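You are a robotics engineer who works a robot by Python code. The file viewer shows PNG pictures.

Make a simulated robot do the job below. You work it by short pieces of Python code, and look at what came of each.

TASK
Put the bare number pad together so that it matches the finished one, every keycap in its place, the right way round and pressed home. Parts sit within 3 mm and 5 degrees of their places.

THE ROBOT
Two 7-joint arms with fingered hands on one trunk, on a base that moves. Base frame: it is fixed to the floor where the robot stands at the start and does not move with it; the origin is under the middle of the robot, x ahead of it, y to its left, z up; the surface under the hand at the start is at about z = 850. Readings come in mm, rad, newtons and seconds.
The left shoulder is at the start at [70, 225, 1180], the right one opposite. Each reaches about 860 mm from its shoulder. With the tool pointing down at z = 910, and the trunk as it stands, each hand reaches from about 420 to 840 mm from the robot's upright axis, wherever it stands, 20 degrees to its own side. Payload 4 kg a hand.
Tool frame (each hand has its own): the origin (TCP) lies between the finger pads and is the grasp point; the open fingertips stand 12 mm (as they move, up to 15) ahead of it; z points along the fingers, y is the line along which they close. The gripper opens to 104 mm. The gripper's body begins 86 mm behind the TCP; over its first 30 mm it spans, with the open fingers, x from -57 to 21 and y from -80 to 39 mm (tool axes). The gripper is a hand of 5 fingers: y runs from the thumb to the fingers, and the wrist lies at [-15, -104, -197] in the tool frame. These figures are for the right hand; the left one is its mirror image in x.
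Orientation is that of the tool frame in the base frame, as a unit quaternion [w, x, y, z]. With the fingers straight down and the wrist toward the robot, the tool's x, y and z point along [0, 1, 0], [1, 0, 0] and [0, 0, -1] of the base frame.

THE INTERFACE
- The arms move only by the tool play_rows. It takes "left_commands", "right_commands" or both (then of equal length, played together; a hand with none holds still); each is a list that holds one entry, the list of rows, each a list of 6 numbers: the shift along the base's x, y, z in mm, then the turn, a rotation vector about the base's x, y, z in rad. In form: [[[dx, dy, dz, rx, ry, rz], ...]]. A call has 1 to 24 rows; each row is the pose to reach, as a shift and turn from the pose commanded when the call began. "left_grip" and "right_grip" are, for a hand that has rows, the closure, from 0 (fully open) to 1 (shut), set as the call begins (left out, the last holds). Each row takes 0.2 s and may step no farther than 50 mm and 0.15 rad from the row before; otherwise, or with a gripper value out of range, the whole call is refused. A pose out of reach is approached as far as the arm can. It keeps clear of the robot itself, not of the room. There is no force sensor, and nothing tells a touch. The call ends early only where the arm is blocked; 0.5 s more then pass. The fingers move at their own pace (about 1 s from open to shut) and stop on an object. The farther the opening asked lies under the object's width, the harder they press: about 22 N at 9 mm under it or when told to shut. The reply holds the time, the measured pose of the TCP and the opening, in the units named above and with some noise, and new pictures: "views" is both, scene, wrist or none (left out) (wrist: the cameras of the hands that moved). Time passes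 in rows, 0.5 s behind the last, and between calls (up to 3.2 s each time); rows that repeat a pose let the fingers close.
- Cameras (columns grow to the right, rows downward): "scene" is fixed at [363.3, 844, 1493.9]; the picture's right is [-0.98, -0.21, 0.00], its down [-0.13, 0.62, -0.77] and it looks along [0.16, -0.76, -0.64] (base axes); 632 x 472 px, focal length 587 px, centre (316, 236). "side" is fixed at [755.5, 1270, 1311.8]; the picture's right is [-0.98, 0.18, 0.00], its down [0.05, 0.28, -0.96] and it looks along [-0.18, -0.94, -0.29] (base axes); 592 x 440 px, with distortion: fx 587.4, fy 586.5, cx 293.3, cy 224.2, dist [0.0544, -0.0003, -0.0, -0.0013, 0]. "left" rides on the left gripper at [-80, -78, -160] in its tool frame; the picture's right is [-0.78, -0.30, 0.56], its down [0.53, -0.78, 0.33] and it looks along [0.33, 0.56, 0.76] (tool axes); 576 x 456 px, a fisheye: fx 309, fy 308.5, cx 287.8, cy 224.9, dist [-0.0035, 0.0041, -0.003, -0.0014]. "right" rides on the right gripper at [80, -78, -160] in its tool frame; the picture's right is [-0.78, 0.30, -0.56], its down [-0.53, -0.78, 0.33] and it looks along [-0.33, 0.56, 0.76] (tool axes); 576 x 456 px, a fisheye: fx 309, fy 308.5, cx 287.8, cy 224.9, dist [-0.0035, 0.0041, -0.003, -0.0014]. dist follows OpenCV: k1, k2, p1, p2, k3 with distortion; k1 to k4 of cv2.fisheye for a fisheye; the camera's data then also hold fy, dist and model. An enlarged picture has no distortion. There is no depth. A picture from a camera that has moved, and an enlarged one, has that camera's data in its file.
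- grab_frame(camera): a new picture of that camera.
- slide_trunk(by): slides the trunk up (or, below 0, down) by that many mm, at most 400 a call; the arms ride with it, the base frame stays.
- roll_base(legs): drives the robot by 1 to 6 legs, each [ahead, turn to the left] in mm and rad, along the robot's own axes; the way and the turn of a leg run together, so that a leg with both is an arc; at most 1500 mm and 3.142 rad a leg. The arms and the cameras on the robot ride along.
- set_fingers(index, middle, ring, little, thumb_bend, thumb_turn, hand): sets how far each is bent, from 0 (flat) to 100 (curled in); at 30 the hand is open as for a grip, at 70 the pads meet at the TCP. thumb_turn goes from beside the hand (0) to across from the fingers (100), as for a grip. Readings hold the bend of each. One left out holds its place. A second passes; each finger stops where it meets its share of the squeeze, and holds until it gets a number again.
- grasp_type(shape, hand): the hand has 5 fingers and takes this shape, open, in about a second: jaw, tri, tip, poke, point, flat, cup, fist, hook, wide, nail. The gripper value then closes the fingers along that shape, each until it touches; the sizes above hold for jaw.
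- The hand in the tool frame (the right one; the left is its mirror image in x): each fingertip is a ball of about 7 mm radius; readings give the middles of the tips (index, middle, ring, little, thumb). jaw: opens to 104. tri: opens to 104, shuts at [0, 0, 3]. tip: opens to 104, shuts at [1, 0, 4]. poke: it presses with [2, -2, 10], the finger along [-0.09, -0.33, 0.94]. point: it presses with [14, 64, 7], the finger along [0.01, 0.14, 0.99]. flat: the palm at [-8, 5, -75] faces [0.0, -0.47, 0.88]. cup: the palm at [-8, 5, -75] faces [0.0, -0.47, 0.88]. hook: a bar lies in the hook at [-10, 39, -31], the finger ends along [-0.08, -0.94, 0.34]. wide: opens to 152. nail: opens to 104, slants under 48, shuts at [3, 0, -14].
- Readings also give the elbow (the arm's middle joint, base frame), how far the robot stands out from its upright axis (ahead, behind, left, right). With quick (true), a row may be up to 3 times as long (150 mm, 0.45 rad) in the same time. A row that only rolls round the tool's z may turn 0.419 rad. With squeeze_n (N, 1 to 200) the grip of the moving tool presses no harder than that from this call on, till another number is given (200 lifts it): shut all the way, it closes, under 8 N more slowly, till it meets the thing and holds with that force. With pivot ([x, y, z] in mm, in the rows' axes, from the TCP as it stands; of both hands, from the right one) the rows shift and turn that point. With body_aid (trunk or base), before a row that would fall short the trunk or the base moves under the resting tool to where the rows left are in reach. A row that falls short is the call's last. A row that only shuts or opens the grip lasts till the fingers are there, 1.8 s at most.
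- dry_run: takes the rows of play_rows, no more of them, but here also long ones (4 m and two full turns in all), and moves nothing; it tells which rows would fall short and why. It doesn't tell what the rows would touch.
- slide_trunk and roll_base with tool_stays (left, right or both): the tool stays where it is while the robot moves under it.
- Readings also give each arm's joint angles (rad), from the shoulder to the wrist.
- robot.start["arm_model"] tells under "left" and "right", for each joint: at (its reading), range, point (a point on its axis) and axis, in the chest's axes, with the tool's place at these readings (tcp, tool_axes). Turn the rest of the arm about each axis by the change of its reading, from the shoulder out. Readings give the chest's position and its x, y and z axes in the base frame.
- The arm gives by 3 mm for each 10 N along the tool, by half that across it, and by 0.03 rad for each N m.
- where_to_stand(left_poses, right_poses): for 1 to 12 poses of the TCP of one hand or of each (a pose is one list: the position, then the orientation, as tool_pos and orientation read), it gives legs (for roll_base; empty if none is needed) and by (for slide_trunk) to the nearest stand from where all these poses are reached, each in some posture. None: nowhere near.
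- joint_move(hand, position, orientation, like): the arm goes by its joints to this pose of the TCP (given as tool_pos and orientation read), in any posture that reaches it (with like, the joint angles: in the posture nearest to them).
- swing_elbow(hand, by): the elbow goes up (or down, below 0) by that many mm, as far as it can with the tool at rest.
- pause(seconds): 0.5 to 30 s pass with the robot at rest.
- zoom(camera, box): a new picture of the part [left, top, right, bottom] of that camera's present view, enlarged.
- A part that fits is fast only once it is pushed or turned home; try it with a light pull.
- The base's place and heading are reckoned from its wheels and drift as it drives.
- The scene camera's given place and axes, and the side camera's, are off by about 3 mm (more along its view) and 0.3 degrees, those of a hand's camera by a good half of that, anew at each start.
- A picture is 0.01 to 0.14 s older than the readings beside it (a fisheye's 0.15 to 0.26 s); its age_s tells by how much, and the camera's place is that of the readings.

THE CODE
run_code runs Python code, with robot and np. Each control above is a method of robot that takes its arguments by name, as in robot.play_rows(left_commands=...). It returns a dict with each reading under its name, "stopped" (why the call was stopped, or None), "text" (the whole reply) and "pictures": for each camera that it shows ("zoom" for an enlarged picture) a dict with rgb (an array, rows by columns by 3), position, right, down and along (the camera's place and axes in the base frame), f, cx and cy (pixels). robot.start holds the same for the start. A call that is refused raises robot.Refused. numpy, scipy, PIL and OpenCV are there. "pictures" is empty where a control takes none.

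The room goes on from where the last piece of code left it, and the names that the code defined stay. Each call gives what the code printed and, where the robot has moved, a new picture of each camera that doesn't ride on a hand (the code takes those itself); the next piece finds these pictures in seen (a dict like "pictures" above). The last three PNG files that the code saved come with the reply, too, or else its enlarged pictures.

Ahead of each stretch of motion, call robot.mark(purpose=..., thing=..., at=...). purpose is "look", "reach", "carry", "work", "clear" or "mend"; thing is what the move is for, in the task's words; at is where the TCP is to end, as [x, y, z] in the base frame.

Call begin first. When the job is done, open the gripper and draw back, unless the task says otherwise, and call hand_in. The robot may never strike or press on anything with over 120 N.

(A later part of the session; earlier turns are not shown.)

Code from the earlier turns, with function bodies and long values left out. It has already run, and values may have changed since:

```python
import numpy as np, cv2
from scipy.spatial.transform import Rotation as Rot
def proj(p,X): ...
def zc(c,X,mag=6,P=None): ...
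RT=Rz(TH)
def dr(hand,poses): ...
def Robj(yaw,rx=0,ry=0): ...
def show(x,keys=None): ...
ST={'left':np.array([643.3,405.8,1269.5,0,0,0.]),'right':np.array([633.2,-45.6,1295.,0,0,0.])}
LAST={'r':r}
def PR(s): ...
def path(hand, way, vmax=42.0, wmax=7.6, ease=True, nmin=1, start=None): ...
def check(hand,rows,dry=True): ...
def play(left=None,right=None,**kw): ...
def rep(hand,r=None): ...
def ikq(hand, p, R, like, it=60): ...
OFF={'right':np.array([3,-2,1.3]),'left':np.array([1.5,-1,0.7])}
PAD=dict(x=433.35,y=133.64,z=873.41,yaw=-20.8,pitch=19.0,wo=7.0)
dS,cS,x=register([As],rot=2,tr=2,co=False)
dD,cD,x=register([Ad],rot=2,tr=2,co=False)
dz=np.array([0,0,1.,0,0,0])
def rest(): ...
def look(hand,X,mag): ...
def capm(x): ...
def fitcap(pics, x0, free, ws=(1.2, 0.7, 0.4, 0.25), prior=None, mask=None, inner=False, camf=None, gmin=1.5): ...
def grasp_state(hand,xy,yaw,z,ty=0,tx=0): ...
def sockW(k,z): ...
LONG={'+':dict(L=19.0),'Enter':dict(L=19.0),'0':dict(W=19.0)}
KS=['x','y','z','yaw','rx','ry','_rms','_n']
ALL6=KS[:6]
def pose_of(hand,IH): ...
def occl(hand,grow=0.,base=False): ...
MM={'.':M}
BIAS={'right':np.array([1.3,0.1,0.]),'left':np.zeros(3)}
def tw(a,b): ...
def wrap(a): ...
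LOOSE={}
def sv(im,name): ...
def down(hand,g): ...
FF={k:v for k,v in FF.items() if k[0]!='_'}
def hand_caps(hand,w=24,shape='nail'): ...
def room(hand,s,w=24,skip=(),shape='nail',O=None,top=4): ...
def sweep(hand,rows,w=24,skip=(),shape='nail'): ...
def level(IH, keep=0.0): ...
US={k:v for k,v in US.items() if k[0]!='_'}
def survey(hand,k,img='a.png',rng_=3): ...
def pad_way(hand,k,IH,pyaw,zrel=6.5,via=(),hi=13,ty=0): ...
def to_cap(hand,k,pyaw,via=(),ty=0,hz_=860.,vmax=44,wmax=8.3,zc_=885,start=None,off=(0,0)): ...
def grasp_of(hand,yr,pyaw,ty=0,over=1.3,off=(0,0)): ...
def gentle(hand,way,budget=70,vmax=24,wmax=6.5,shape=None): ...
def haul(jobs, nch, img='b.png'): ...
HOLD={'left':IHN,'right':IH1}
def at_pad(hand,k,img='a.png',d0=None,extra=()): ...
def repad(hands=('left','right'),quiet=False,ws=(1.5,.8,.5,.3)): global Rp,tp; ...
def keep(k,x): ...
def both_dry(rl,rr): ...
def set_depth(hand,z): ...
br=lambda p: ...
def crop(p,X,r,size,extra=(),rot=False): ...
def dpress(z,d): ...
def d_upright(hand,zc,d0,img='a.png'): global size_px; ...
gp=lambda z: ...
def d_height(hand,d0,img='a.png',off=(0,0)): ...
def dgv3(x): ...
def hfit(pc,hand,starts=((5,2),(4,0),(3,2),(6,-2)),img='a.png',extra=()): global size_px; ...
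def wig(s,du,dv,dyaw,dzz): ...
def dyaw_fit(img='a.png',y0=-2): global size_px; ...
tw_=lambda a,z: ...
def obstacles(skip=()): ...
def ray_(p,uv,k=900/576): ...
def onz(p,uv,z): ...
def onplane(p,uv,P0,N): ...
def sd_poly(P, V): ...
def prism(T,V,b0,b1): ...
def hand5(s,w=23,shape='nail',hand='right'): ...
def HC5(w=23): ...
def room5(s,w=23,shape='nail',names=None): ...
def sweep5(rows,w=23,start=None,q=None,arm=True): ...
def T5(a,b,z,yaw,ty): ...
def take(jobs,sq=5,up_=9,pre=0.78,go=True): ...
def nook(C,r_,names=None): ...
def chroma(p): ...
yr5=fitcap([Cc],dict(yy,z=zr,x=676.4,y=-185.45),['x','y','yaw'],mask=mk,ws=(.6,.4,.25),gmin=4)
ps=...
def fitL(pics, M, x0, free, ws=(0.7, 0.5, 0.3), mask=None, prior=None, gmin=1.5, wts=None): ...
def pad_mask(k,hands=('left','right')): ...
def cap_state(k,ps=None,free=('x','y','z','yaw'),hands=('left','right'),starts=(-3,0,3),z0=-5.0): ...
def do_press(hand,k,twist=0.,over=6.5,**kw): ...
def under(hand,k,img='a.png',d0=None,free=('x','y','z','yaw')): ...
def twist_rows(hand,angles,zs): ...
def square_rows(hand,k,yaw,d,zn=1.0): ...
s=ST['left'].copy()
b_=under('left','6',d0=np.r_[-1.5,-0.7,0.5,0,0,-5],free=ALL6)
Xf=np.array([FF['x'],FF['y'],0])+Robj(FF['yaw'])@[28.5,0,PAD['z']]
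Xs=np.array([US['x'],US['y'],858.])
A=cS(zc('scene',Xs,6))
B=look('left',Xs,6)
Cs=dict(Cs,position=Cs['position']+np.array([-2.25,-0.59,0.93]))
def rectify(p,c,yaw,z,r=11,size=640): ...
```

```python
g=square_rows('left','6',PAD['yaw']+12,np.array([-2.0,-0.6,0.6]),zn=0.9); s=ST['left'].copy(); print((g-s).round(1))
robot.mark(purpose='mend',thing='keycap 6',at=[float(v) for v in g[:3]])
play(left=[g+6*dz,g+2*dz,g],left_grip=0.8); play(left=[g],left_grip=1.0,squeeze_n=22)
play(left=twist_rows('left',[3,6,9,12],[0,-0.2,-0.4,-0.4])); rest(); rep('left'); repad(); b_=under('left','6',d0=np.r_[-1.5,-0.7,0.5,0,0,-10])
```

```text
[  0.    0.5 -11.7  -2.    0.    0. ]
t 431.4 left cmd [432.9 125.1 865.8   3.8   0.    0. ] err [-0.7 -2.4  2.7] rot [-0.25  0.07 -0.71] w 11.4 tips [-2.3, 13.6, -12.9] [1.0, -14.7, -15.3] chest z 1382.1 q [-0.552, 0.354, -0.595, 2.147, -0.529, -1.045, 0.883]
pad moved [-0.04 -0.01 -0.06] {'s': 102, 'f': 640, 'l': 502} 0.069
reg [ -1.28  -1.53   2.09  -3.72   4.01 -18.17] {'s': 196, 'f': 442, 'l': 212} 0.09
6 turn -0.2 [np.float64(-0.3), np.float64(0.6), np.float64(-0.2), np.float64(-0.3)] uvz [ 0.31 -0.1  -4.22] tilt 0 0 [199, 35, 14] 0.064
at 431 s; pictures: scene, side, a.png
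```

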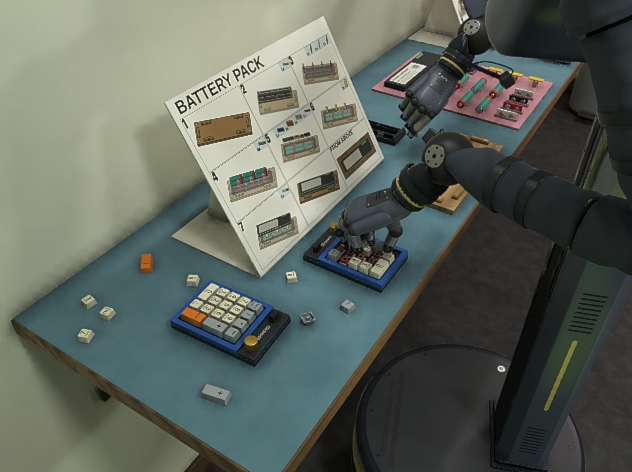

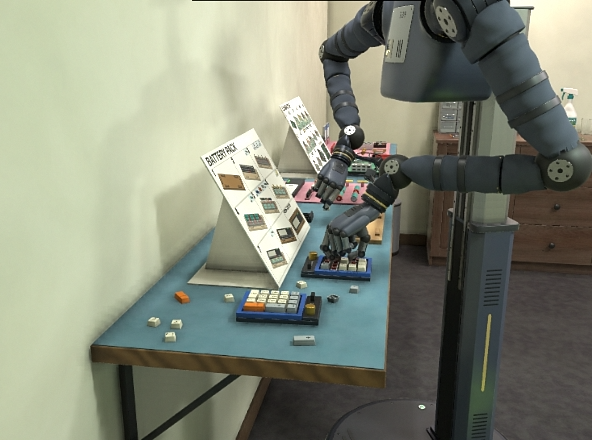

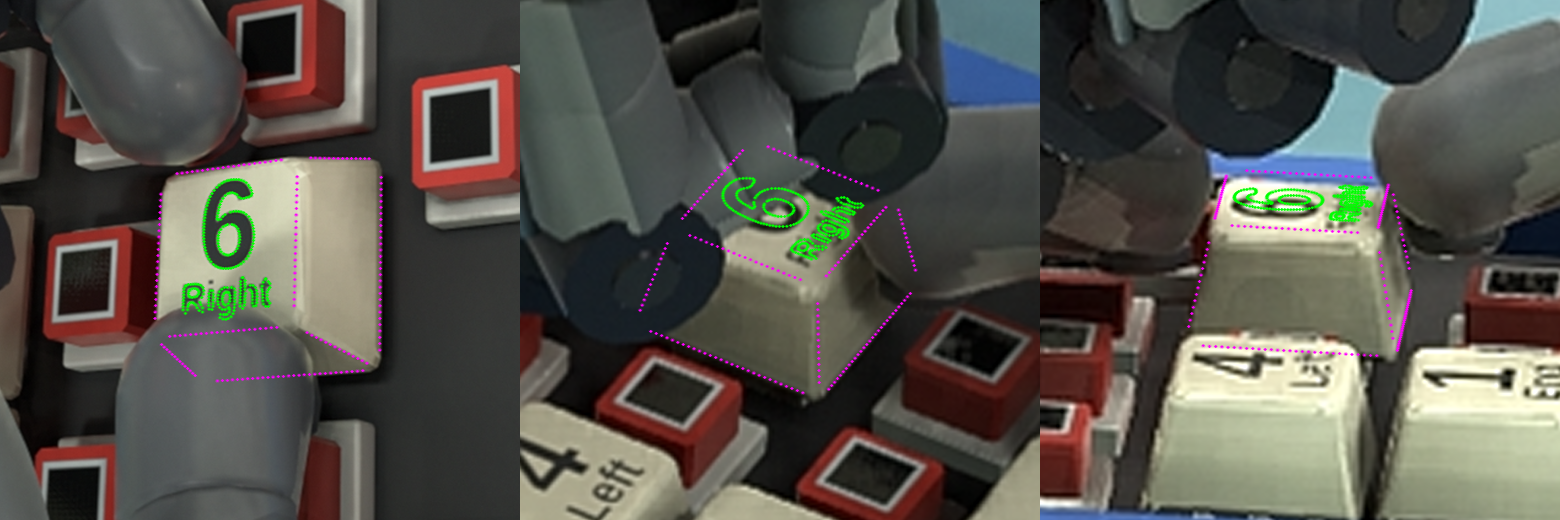

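```python
s=ST['left'].copy(); robot.mark(purpose='clear',thing='keycap 6',at=[float(v) for v in (s+14*dz)[:3]])
play(left=[s,s+1*dz,s+7*dz,s+14*dz],left_grip=0.72,squeeze_n=200); rest(); rep('left'); repad()
b_=under('left','6',d0=np.r_[-2,-0.7,0.5,0,0,-7],free=ALL6); keep('6',b_)
```

```text
t 433.9 left cmd [432.9 125.1 879.8   3.8   0.    0. ] err [-0.8  0.2  0.2] rot [-0.09  0.24 -0.06] w 30.0 tips [-1.7, 22.0, -13.3] [-1.4, -22.9, -14.7] chest z 1382.0 q [-0.559, 0.353, -0.592, 2.187, -0.527, -1.082, 0.867]
pad moved [0.03 0.01 0.04] {'s': 232, 'f': 725, 'l': 675} 0.067
reg [-1.55 -0.05 -0.22 -3.65  5.23 -9.07] {'s': 292, 'f': 449, 'l': 329} 0.092
6 turn -4.4 [np.float64(-4.4), np.float64(-4.4), np.float64(-4.4), np.float64(0.5)] uvz [ 0.03  0.09 -4.78] tilt -0.3 -0.9 [394, 359, 100] 0.053
at 434 s; pictures: scene, side, a.png
```

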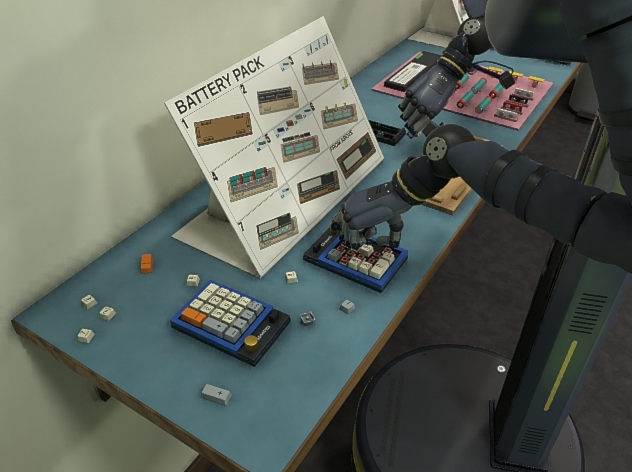

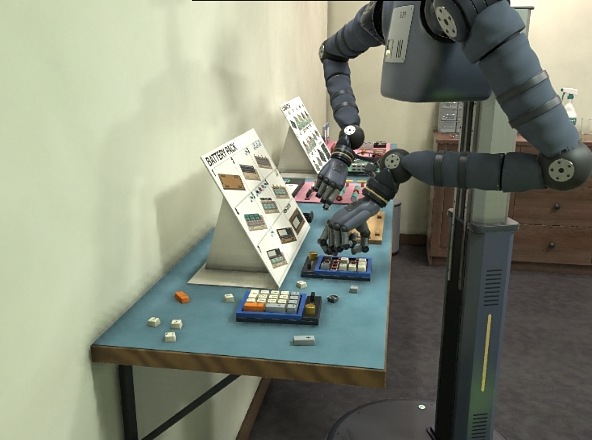

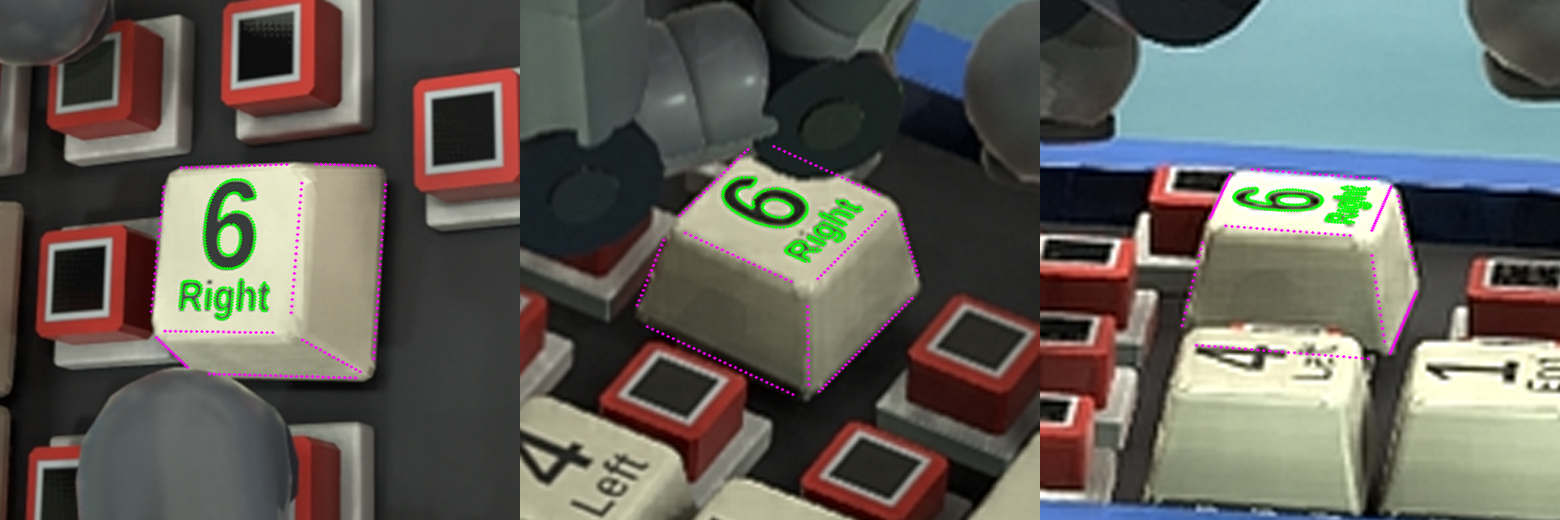

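```python
X=sockW('6',PAD['z']+2); now=[cS(zc('scene',X,6)),cD(zc('side',X,6))]
def grid(im,step=50):
    im=im.copy()
    for t in range(0,im.shape[0],step): im[t,::4]=(255,0,0); im[::4,t]=(255,0,0)
    return im
sv(np.vstack([np.hstack([grid(crop(p,X,14,700)) for p in (ps[1],now[0])]),np.hstack([grid(crop(p,X,14,700)) for p in (ps[2],now[1])])]),'a.png')
```

```text
at 434 s; pictures: a.png
```

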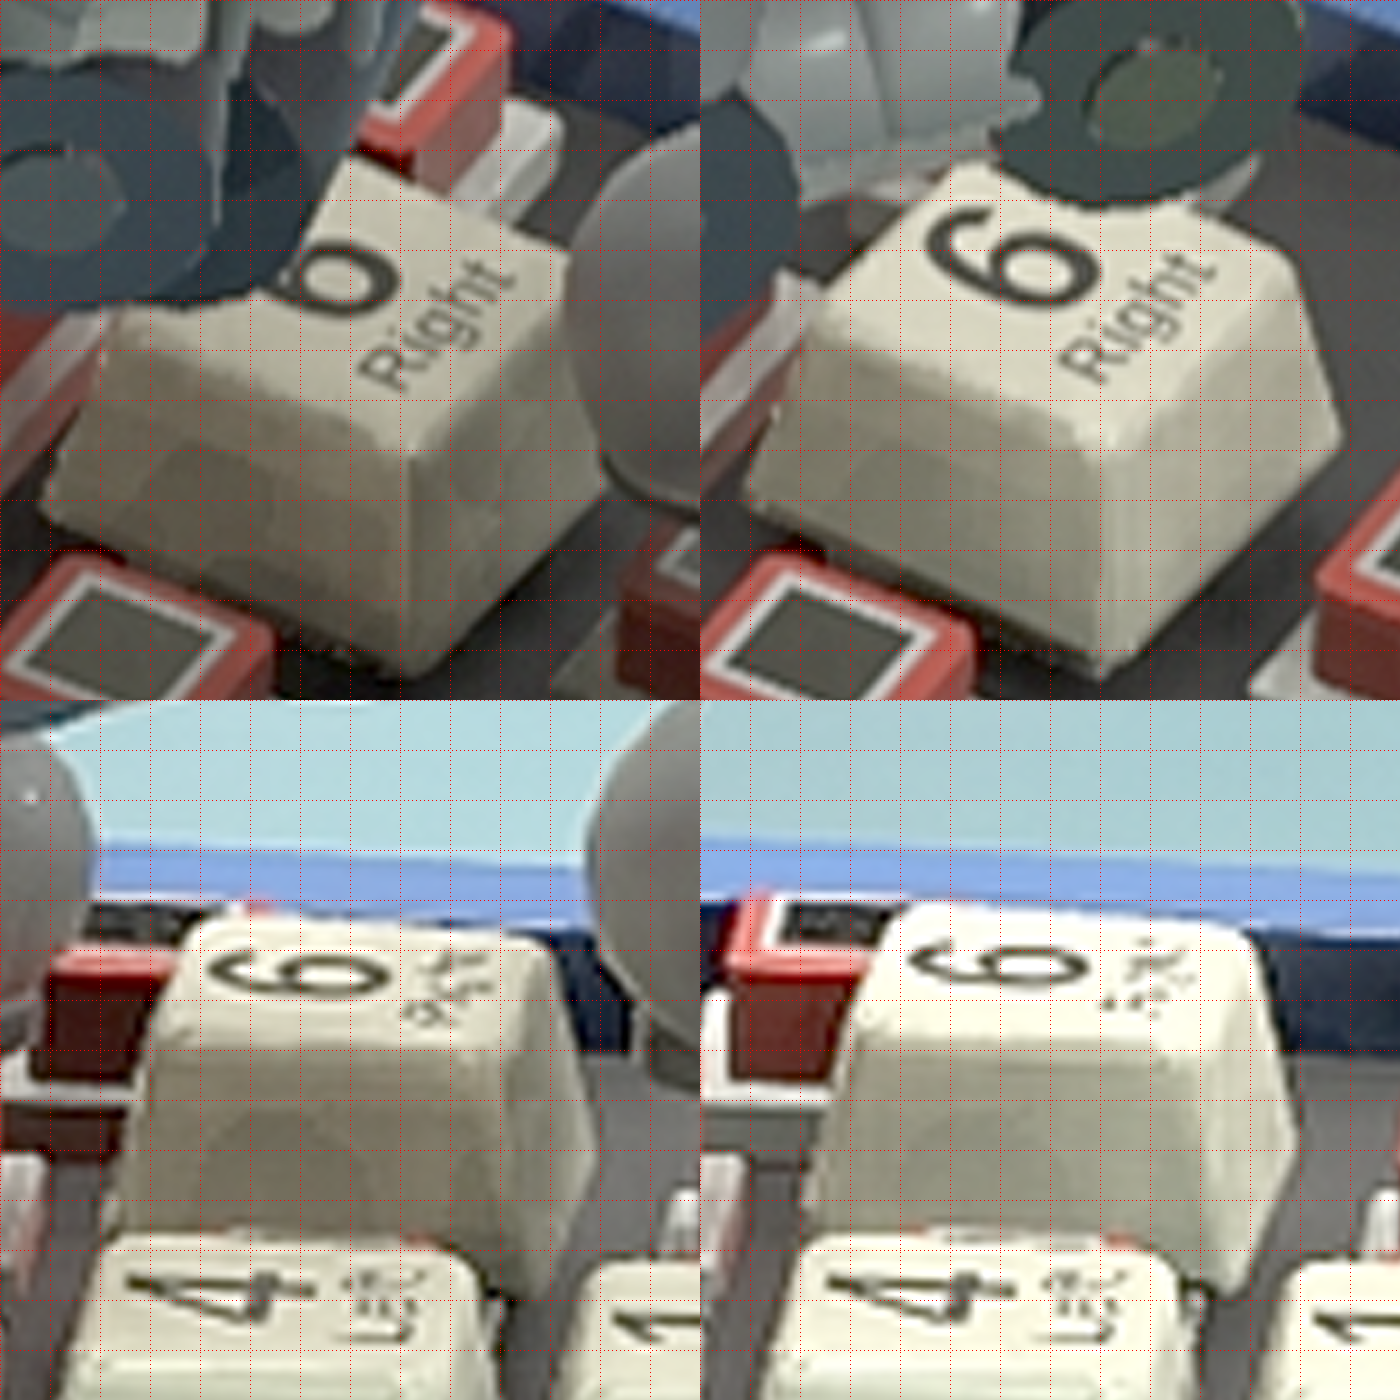

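```python
LOOSE.pop('dongle',None)
def room2(hand,s,w=24,skip=(),top=3):
    o=room(hand,s,w,skip=skip,top=0); H=hand_caps(hand,w); p,R=PR(s); C=H[:,:3]@R.T+p-OFF[hand]; o['wall']=float((732.5-(C@RT)[:,0]-H[:,3]).min())
    return sorted([(round(float(v),1),k) for k,v in o.items()])[:top]
qL=np.array(LAST['r']['left_joint angles'])
def reach(hand,s):
    t=robot.where_to_stand(**{hand+'_poses':[np.r_[s[:3],np.roll(Rot.from_matrix(PR(s)[1]).as_quat(),1)].tolist()]}); return t.get('legs'),t.get('by')
for k in ('7','2','3','Enter','8','9','/','+'):
    x=LOOSE[k]
    for j in range(4):
        py=wrap(x['yaw']+90*j); pl=wrap(PAD['yaw']+90*j)
        if py>110: py-=360
        if pl>110: pl-=360
        w=24+(19 if k in LONG and j%2==0 else 0); g=grasp_state('left',[x['x'],x['y']],py,843.2)
        print(k,'pick',round(py),'place',round(pl),room2('left',g,w,skip=(k,)))
```

```text
7 pick -2 place -20 [(29.2, '2'), (42.0, '3'), (66.8, 'wall')]
7 pick 88 place 70 [(-7.1, '2'), (2.1, 'wall'), (24.4, '3')]
7 pick -182 place -200 [(-26.4, 'wall'), (13.4, '2'), (30.9, '3')]
7 pick -92 place -110 [(-4.3, '2'), (13.2, '3'), (60.4, 'wall')]
2 pick 79 place -20 [(-4.8, '7'), (3.7, 'wall'), (23.4, '3')]
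2 pick -191 place 70 [(-35.5, 'wall'), (-7.1, '3'), (32.3, '7')]
2 pick -101 place -200 [(-6.6, '7'), (13.2, '3'), (40.6, 'Enter')]
2 pick -11 place -110 [(-5.4, '3'), (15.5, '7'), (51.9, 'fin frame')]
3 pick -117 place -20 [(0.4, 'wall'), (25.6, '2'), (38.1, '7')]
3 pick -27 place 70 [(-7.1, '2'), (14.2, 'wall'), (15.8, '7')]
3 pick 63 place -200 [(-17.8, 'wall'), (14.7, '2'), (15.6, '7')]
3 pick -207 place -110 [(-73.3, 'wall'), (-5.9, '2'), (28.6, '7')]
Enter pick -248 place -20 [(-47.3, 'wall'), (24.4, 'plate'), (33.2, '8')]
Enter pick -158 place 70 [(-49.6, 'wall'), (35.0, 'plate'), (42.9, '8')]
Enter pick -68 place -200 [(25.3, 'wall'), (36.6, 'plate'), (45.8, '2')]
Enter pick 22 place -110 [(-25.2, 'sign'), (31.3, '8'), (39.6, 'wall')]
8 pick 7 place -20 [(-4.1, 'fin frame'), (5.7, 'sign'), (7.4, 'fin keys')]
8 pick 97 place 70 [(-39.9, 'sign'), (-4.6, 'fin keys'), (-0.8, 'fin frame')]
8 pick -173 place -200 [(2.7, 'fin frame'), (18.0, 'fin keys'), (19.2, 'Enter')]
8 pick -83 place -110 [(12.5, 'fin frame'), (23.2, 'fin keys'), (26.6, 'plate')]
9 pick 25 place -20 [(11.0, 'pad frame'), (12.0, 'sign'), (12.8, 'plate')]
9 pick -245 place 70 [(-7.8, 'sign'), (9.4, 'pad deck'), (10.5, 'plate')]
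9 pick -155 place -200 [(-0.2, 'sign'), (2.0, 'plate'), (3.1, 'pad frame')]
9 pick -65 place -110 [(4.0, 'sign'), (10.2, 'plate'), (20.4, 'pad deck')]
/ pick -117 place -20 [(3.2, 'pad frame'), (4.5, '*'), (7.7, 'seated 0')]
/ pick -27 place 70 [(16.1, '*'), (39.8, 'fin deck'), (40.9, '9')]
/ pick 63 place -200 [(2.1, 'pad frame'), (12.9, 'pad keys'), (12.9, 'seated 0')]
/ pick -207 place -110 [(14.8, 'seated 0'), (15.0, 'pad frame'), (18.0, 'pad keys')]
+ pick -188 place -20 [(16.8, 'fin knob'), (19.8, 'fin deck'), (21.2, 'fin frame')]
+ pick -98 place 70 [(10.2, 'fin frame'), (13.2, 'fin deck'), (15.3, 'fin knob')]
+ pick -8 place -200 [(52.8, 'fin deck'), (59.6, 'fin frame'), (64.8, 'fin knob')]
+ pick 82 place -110 [(9.1, 'fin deck'), (10.7, 'fin frame'), (18.9, 'fin knob')]
at 434 s; pictures: none, as the robot has not moved
```

```python
y_=pose_of('right',HOLD['right']); Cz=look('right',[y_['x'],y_['y'],y_['z']+6],6); Cc=chroma(Cz)
yy=fitcap([Cc],dict(yr5,**dict(y_,z=y_['z']-1.5,rx=-4)),['x','y','yaw','rx','ry'],mask=occl('right'),ws=(2,1.2,.6,.4,.25),gmin=2); print(show(yy,KS+['_n'])); yy.pop('_obs')
yy2=fitL([Cz],MM['5'],yy,['x','y','yaw','rx','ry'],mask=occl('right')); print(show(yy2,KS+['_n']))
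ps=[Cz,cS(zc('scene',[y_['x'],y_['y'],y_['z']+5],6)),cD(zc('side',[y_['x'],y_['y'],y_['z']+5],6))]
sv(np.hstack([crop(p,[y_['x'],y_['y'],y_['z']+5],20,600,[capm(yy)]) for p in ps]),'a.png')
for ab in ((390,150),(400,175),(380,130)):
  for yw in (-21,-10):
    g=grasp_state('right',tw(*ab),yw,843.2); b=grasp_state('right',sockW('5',0)[:2],-21,866); s=ST['right']; u=np.r_[g[:2],862,74,-26,0]
    pts=[s+(u-s)*f for f in (.33,.66,1)]+[u+(g+18*dz-u)*f for f in (.25,.5,.75,1)]+[g,g+40*dz,b+15*dz,b]
    print(ab,yw,room2('right',g,24),dr('right',[PR(p) for p in pts])[0][:300])
print(room2('right',b,18,skip=('5',)))
```

```text
{'x': 379.43, 'y': -240.86, 'z': 890.14, 'yaw': -22.12, 'rx': -9.12, 'ry': -4.9, '_rms': 0.01, '_n': [50]}
{'x': 380.34, 'y': -240.7, 'z': 890.14, 'yaw': -21.23, 'rx': -4.7, 'ry': -4.39, '_rms': 0.02, '_n': [63]}
(390, 150) -21 [(27.1, 'wood'), (35.3, 'sign'), (37.3, 'plate')] right hand would fall short: row 10, 11 (row 10: the arm would meet the other arm; short by 106.0 mm and 0.0 rad; the last pose is in reach with the trunk moved by -500.0 mm; with body_aid the robot looks for a place from which the rows are in reach)
(390, 150) -10 [(29.9, 'wood'), (35.9, 'sign'), (37.8, 'plate')] right hand would fall short: row 10, 11 (row 10: the arm would meet the other arm; short by 92.0 mm and 0.122 rad; the last pose is in reach with the trunk moved by -500.0 mm; with body_aid the robot looks for a place from which the rows are in reach)
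(400, 175) -21 [(26.6, 'sign'), (29.0, 'plate'), (48.7, 'wood')] right hand would fall short: row 10, 11 (row 10: the arm would meet the other arm; short by 103.0 mm and 0.0 rad; the last pose is in reach with the trunk moved by -500.0 mm; with body_aid the robot looks for a place from which the rows are in reach)
(400, 175) -10 [(27.2, 'sign'), (29.5, 'plate'), (46.4, 'pad deck')] right hand would fall short: row 10, 11 (row 10: the arm would meet the other arm; short by 89.0 mm and 0.14 rad; the last pose is in reach with the trunk moved by -500.0 mm; with body_aid the robot looks for a place from which the rows are in reach)
(380, 130) -21 [(15.3, 'wood'), (44.0, 'sign'), (45.5, 'plate')] right hand would fall short: row 10, 11 (row 10: the arm would meet the other arm; short by 106.0 mm and 0.0 rad; the last pose is in reach with the trunk moved by -500.0 mm; with body_aid the robot looks for a place from which the rows are in reach)
(380, 130) -10 [(17.3, 'wood'), (44.6, 'sign'), (46.1, 'plate')] right hand would fall short: row 10, 11 (row 10: the arm would meet the other arm; short by 94.0 mm and 0.122 rad; the last pose is in reach with the trunk moved by -500.0 mm; with body_aid the robot looks for a place from which the rows are in reach)
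[(-2.0, 'seated 0'), (-0.7, 'seated .'), (0.0, 'pad keys')]
at 434 s; pictures: scene, side, a.png
```

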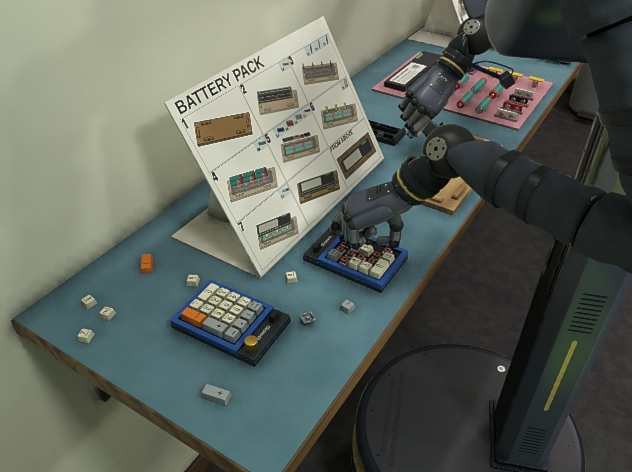

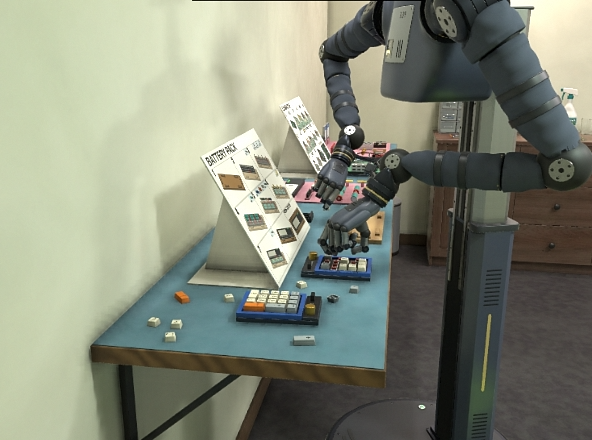

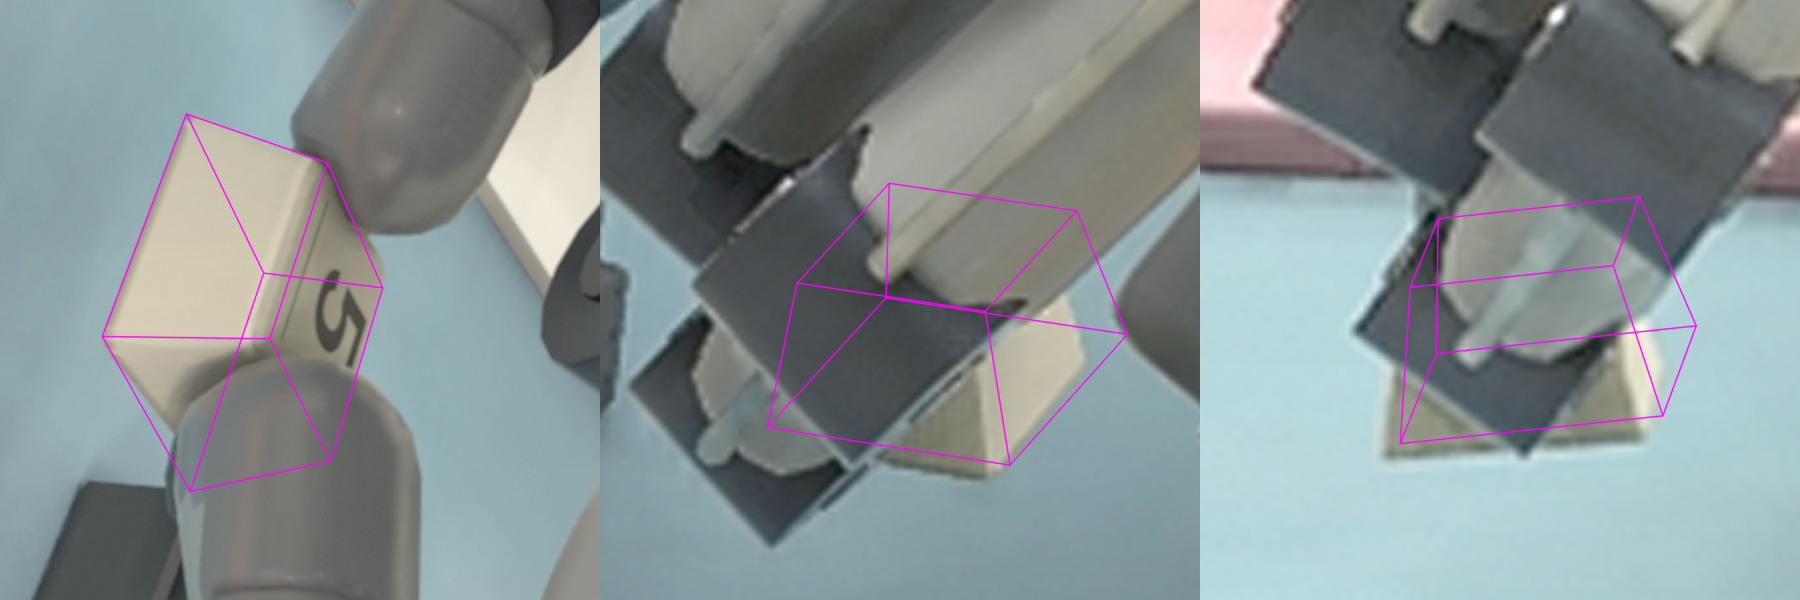

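```python
gS=T5(392,150,851.5,74,-26)
rB,nB=gentle('right',[T5(432,-10,876,74,-26),T5(402,110,862,74,-26),gS+np.r_[tw(1,-6),3,0,0,0],gS],budget=32); print(sweep5(rB,14)[0],sweep('right',rB,w=14,skip=('5',)))
rl=to_cap('left','7',LOOSE['7']['yaw'],via=[[540,250,897,0],[690,335,893,-1]],zc_=893); print(check('left',rl),sweep('left',rl,w=28)); print(both_dry(rl,rB),len(rl),len(rB))
```

```text
gentle: rows 32 in 2 calls; bias [-19.   3.  31.]
{'wall': (253.0, 0, 52), 'bench': (8.1, 31, 3), 'board': (45.7, 2, 42), 'prop': (67.5, 13, 42), 'plate': (50.5, 5, 0), 'tray': (38.2, 0, 21), 'arm board': (119, 31), 'arm wall': (163, 21)} [(7.5, 'wood', 24), (33.6, 'pad frame', 31), (40.3, 'tray', 0), (42.3, 'pad keys', 31)]
rows 14 sign 54 wall 69 wrist 319..580 | every row is in reach [(11.3, '7', 13), (13.2, 'seated 6', 0), (14.4, 'seated .', 0), (16.8, 'pad keys', 0)]
every row is in reach 14 32
at 434 s; pictures: scene, side
```

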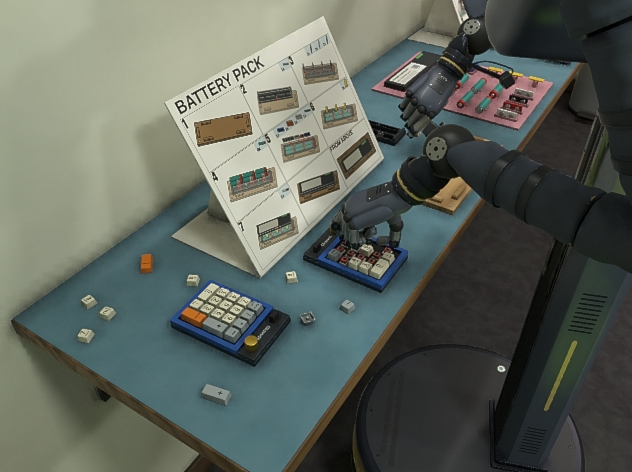

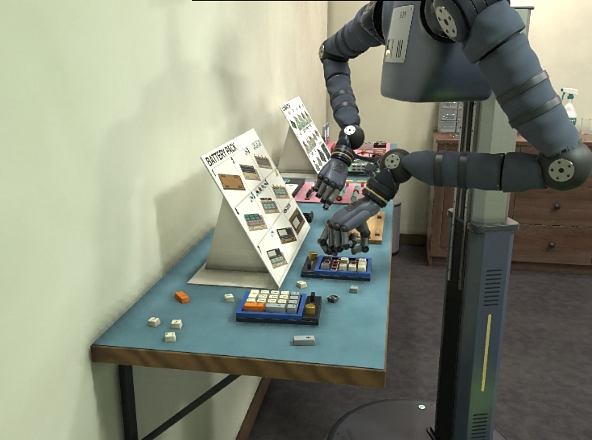

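```python
rB,nB=gentle('right',[T5(434,-10,877,74,-26),T5(412,105,867,74,-26),gS+np.r_[tw(1.5,-6),3.5,0,0,0],gS],budget=32); print(sweep('right',rB,w=14,skip=('5',)),len(rB))
rl=to_cap('left','7',LOOSE['7']['yaw'],via=[[540,250,897,0],[690,335,893,-1]],zc_=893,vmax=39); print(len(rl))
robot.mark(purpose='carry',thing='keycap 5',at=[float(v) for v in gS[:3]])
play(left=rl,right=rB,left_grip=0.75,squeeze_n=5); rest(); rep('right'); rep('left')
y_=pose_of('right',HOLD['right']); X=np.array([y_['x'],y_['y'],856]); a=crop(look('right',X,6),X,22,500); b=crop(cD(zc('side',X,6)),X,22,500)
robot.mark(purpose='clear',thing='keycap 5',at=[float(v) for v in gS[:3]])
if LAST['r']['right_grip_width']>5: play(right=[gS],right_grip=0.76,squeeze_n=5); rest()
rep('right'); sv(np.hstack([a,b,crop(look('right',X,6),X,22,500)]),'a.png')
```

```text
gentle: rows 32 in 2 calls; bias [-20.   3.  32.]
[(12.6, 'wood', 28), (33.6, 'pad frame', 31), (40.3, 'tray', 0), (42.3, 'pad keys', 31)] 32
15
t 441.5 right cmd [419.7  -2.6 851.5  74.  -26.    0. ] err [-0.6 -0.2  1.9] rot [-0.03  0.09 -0.17] w 10.8 tips [3.3, 11.8, -14.3] [3.2, -13.9, -14.4] chest z 1382.0 q [0.604, 0.496, -2.004, 1.986, -0.421, -1.075, 0.742]
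t 441.5 left cmd [796.7 371.  860.   -1.5   0.    0. ] err [-1.9  1.1  1. ] rot [-0.   -0.16  0.23] w 26.1 tips [-2.3, 21.7, -13.4] [-1.2, -20.8, -14.3] chest z 1382.0 q [0.506, 0.569, -0.513, 1.012, 0.691, -0.693, 0.063]
t 443.5 right cmd [419.7  -2.6 851.5  74.  -26.    0. ] err [-0.4 -0.1  1.8] rot [-0.03  0.09 -0.17] w 24.8 tips [1.7, 19.5, -14.2] [3.2, -20.9, -15.0] chest z 1382.0 q [0.604, 0.496, -2.004, 1.986, -0.421, -1.075, 0.742]
at 444 s; pictures: scene, side, a.png
```

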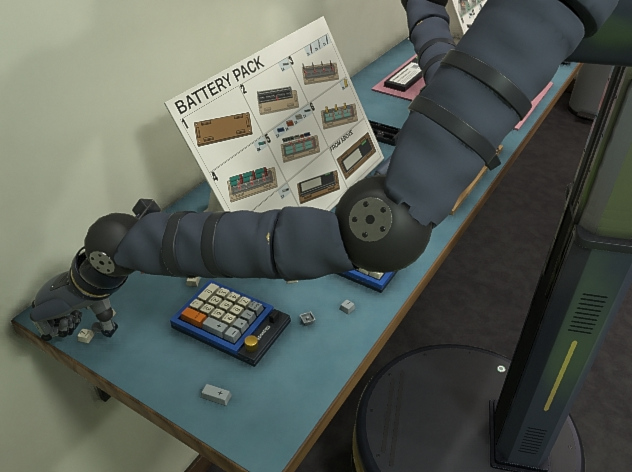

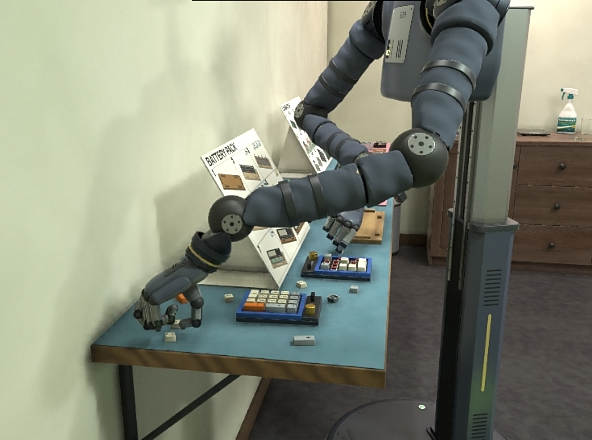

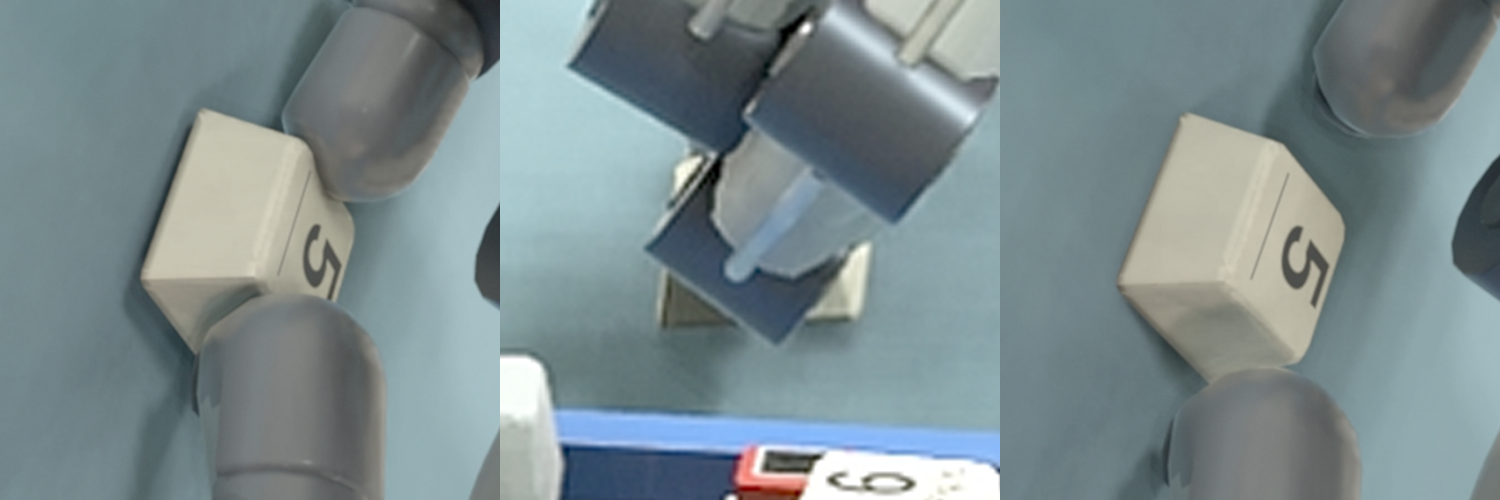

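```python
Cz=look('right',X,6); yy=fitcap([chroma(Cz)],dict(yr5,x=X[0]+1,y=X[1],z=850.0,yaw=-21),['x','y','yaw'],mask=occl('right'),ws=(3,2,1,.6,.3),gmin=3); yy.pop('_obs'); print(show(yy,KS[:4]+['_rms','_n'])); LOOSE['5']=dict(yy,z=850.85)
h=grasp_state('right',[yy['x'],yy['y']],yy['yaw'],860.); s=ST['right']
rr=path('right',[s+np.r_[0,0,9,-1,1,0],np.r_[(s[:2]+h[:2])/2,868,40,-15,0],h+np.r_[0,0,4,12,-2,0],h],wmax=8); b=grasp_state('right',sockW('5',0)[:2],-21,866)
print(len(rr),sweep('right',rr,w=26),dr('right',[PR(p) for p in list(rr)+[h+30*dz,b+15*dz,b]])[0][:300])
q=np.array(LAST['r']['right_joint angles'])
for p in list(rr)+[h+30*dz,b+15*dz,b]: q,e=ikq('right',*PR(p),q,it=30)
print(q.round(2),e)
```

```text
{'x': 410.52, 'y': 3.2, 'z': 850.0, 'yaw': -16.58, '_rms': 0.05, '_n': [92]}
14 [(6.7, '5', 0), (16.7, 'wood', 0), (30.8, 'pad frame', 0), (38.2, 'pad keys', 0)] right hand would fall short: row 16, 17 (row 16: the arm would meet the robot's body; short by 17.0 mm and 0.017 rad; the last pose is in reach with the trunk moved by -500.0 mm; with body_aid the robot looks for a place from which the rows are in reach)
[ 0.16 -0.17 -1.44  1.44 -0.5  -1.76  1.73] 1.9065862296939058e-13
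at 444 s; pictures: scene, side, 1751_zoom.png
```

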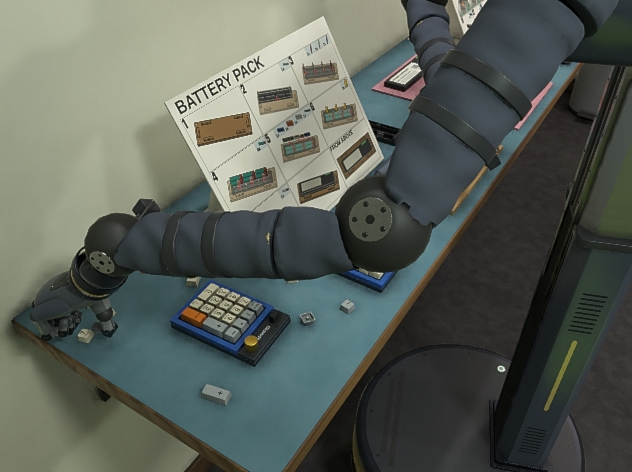

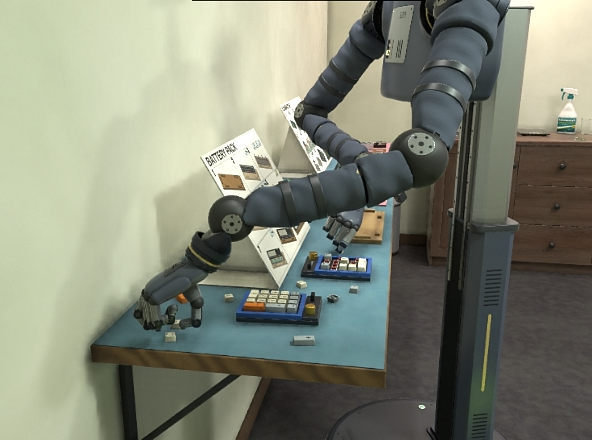

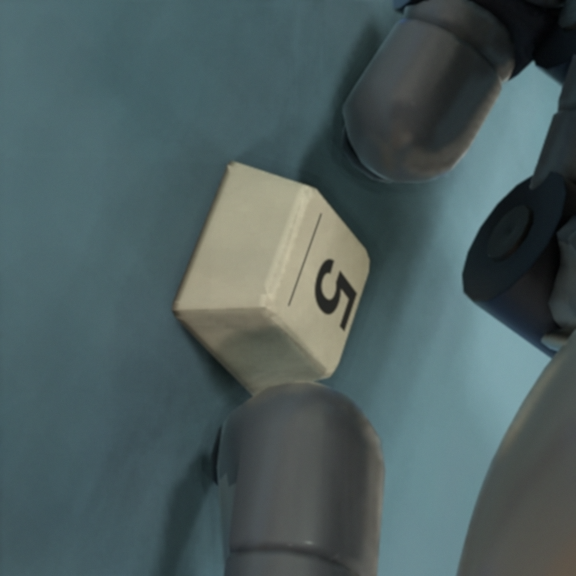

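```python
yr7=survey('left','7',img='b.png'); g7=grasp_of('left',yr7,yr7['yaw'])
s=ST['right']; rr=path('right',[s+np.r_[0,0,14,0,0,0],T5(410,60,905,73,-22),T5(425,-170,950,70,-15)]); print(len(rr),sweep5(rr,26)[0],sweep('right',rr,w=26))
rl=np.vstack([[ST['left']]]*(len(rr)-3)+[down('left',g7)]); t=both_dry(rl,rr); print(t,room2('left',g7,24,skip=('7',)))
assert t.startswith('every')
robot.mark(purpose='reach',thing='keycap 7',at=[float(v) for v in g7[:3]])
play(left=rl,right=rr,left_grip=0.78,squeeze_n=200); rep('right')
IHs=take({'left':('7',yr7,g7)},go=False); HOLD['left']=level(IHs['left'])
w7=pad_way('left','7',HOLD['left'],-20.5,via=[[680,325,888,-8],[540,245,892,-16]],zrel=10,hi=16); r7,n7=gentle('left',w7,budget=72); print(check('left',r7),sweep('left',r7,w=14,skip=('7',)))
```

```text
7 {'x': 798.27, 'y': 373.82, 'yaw': -0.83, '_rms': 0.1, '_n': [82]} free z 848.65 0.023
fixed cameras {'x': 796.82, 'y': 370.84, 'z': 850.29, 'yaw': -1.53} -> hand {'x': 799.1, 'y': 374.43, 'z': 849.88, 'yaw': -0.83} legend points 276
11 {'wall': (269.6, 10, 52), 'bench': (13.8, 0, 3), 'board': (73.9, 0, 21), 'prop': (80.3, 0, 21), 'plate': (74.2, 0, 21), 'tray': (89.7, 5, 21), 'arm board': (122, 0), 'arm wall': (153, 2)} [(7.7, '5', 0), (17.5, 'wood', 0), (32.3, 'pad frame', 0), (39.7, 'pad keys', 0)]
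every row is in reach [(32.5, '2'), (46.0, '3'), (66.3, 'wall')]
t 446.2 right cmd [ 334.2 -312.8  950.    70.   -15.     0. ] err [ 0.2  1.4 -0.3] rot [ 0.18 -0.21 -0.18] w 24.8 tips [1.7, 19.5, -14.2] [3.2, -20.9, -15.0] chest z 1380.0 q [0.777, 1.763, -2.18, 2.318, -1.429, -0.209, 1.569]
t 446.9 left cmd [798.9 374.6 841.1  -0.8   0.    0. ] err [ 0.9 -0.2  2.2] rot [-0.08 -0.24  0.1 ] w 13.3 tips [-3.0, 12.6, -12.9] [-2.0, -16.2, -13.9] chest z 1380.0 q [0.529, 0.538, -0.518, 0.916, 0.71, -0.641, 0.017]
gripped 40 {'x': 799.26, 'y': 374.86, 'z': 848.98, 'yaw': -0.46, 'rx': -0.38, 'ry': 0.51, '_rms': 0.01, '_n': [356]} [-2.47 -0.65 -5.9 ]
held 30 {'x': 797.76, 'y': 373.38, 'z': 858.43, 'yaw': 2.23, 'rx': -0.68, 'ry': -1.28, '_rms': 0.03, '_n': [361]} [-3.97 -2.12 -6.35] w 12.4
left in hand [-3.83 -1.99 -6.08]
gentle: rows 38 in 2 calls; bias [22. 13. 72.]
rows 38 sign 42 wall 70 wrist 335..582 | every row is in reach [(3.5, 'seated Num', 37), (3.6, 'seated 4', 37), (7.4, 'seated 1', 37), (9.0, 'pad keys', 37)]
at 448 s; pictures: scene, side, b.png, a.png
```

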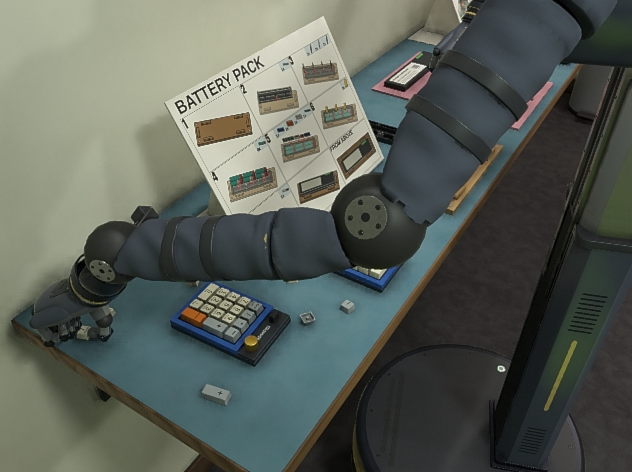

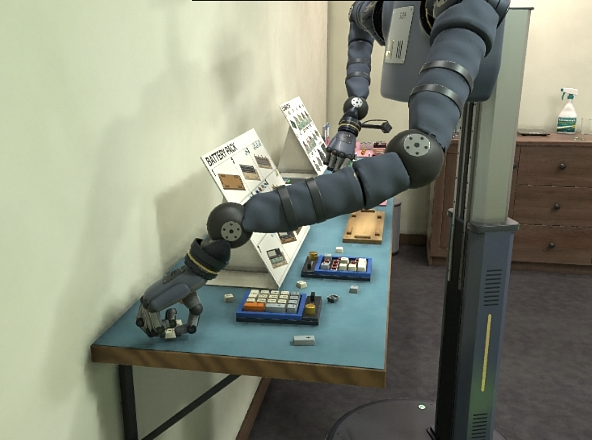

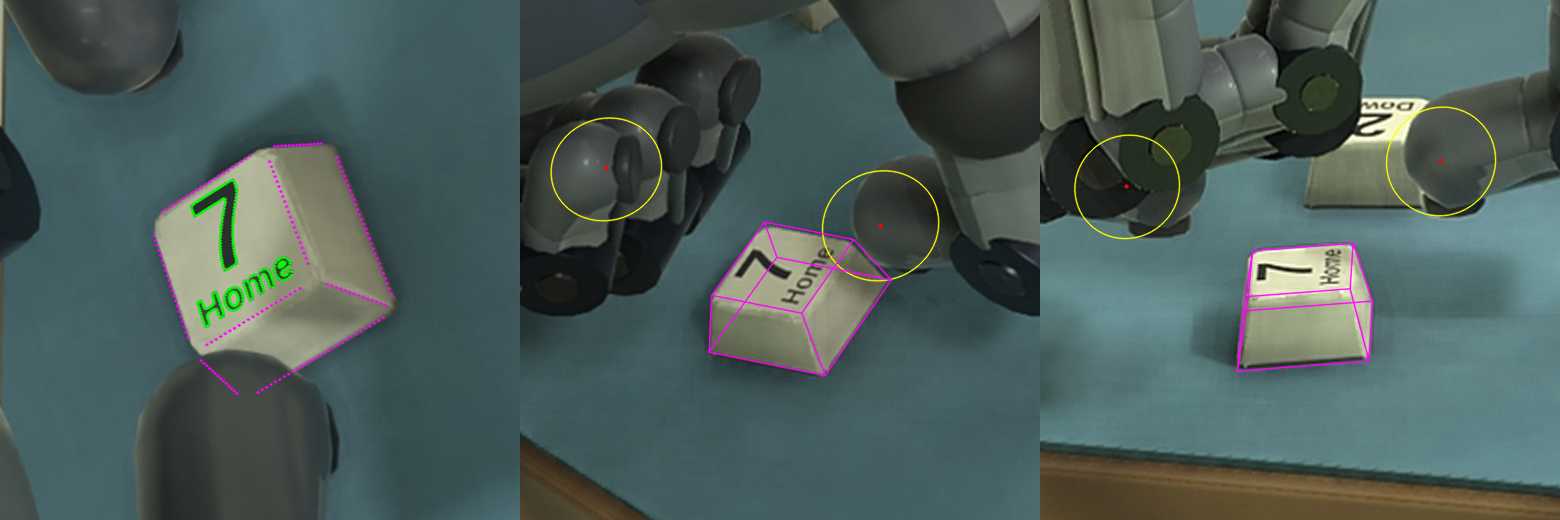

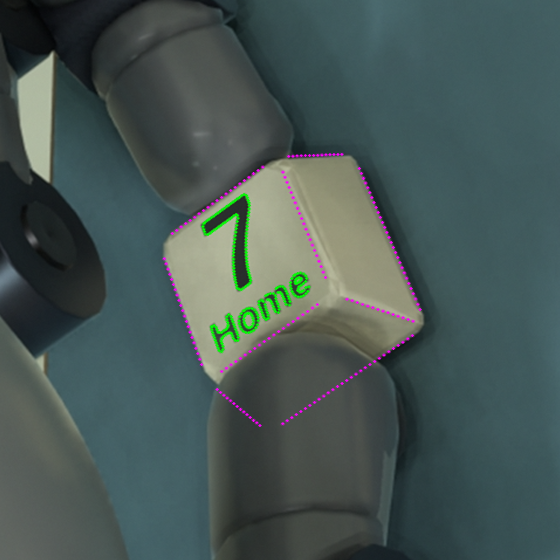

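```python
set_depth('left',-5.6); w7=pad_way('left','7',HOLD['left'],-20.5,via=[[680,325,888,-8],[540,245,892,-16]],zrel=10,hi=16); r7,n7=gentle('left',w7,budget=62)
robot.mark(purpose='carry',thing='keycap 7',at=[float(v) for v in r7[-1][:3]])
haul({'left':('7',HOLD['left'],r7)},n7); rep('left'); repad(); yb=at_pad('left','7',d0=np.r_[BIAS['left'],0,0,0])
```

```text
gentle: rows 44 in 2 calls; bias [19. 11. 61.]
held 31 {'x': 609.42, 'y': 290.99, 'z': 896.04, 'yaw': -11.79, 'rx': 0.87, 'ry': -0.04, '_rms': 0.02, '_n': [219]} [-1.78 -0.43 -3.28] w 12.3
held 31 {'x': 463.39, 'y': 154.12, 'z': 883.54, 'yaw': -22.8, 'rx': -0.59, 'ry': -1.09, '_rms': 0.03, '_n': [229]} [-3.55 -2.3  -6.13] w 12.3
t 457.8 left cmd [465.9 153.8 875.4 -23.3   0.   -0. ] err [-1.  -1.2  1. ] rot [ 0.06 -0.1   0.54] w 12.3 tips [-3.5, 12.9, -13.3] [-1.7, -14.5, -15.4] chest z 1382.9 q [-0.41, 0.634, -0.548, 2.159, -0.016, -0.864, 0.463]
pad moved [0.05 0.06 0.13] {'s': 79, 'f': 599, 'l': 195} 0.055
reg [-1.48 -1.37  0.23  3.07 -4.91  5.68] {'s': 307, 'f': 418, 'l': 1090} 0.114
hand   33 40 {'yaw': -22.61, 'rx': -0.19, 'ry': -0.83, '_rms': 0.04, '_n': [241]} [0.42 0.65 9.83]
stereo [(20, 0.2, 0.3), (14, 0.2, 0.2)] [0.34 0.9  9.77]
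in hand [-3.18 -1.87 -5.45]
at 458 s; pictures: scene, side, b.png, a.png
```

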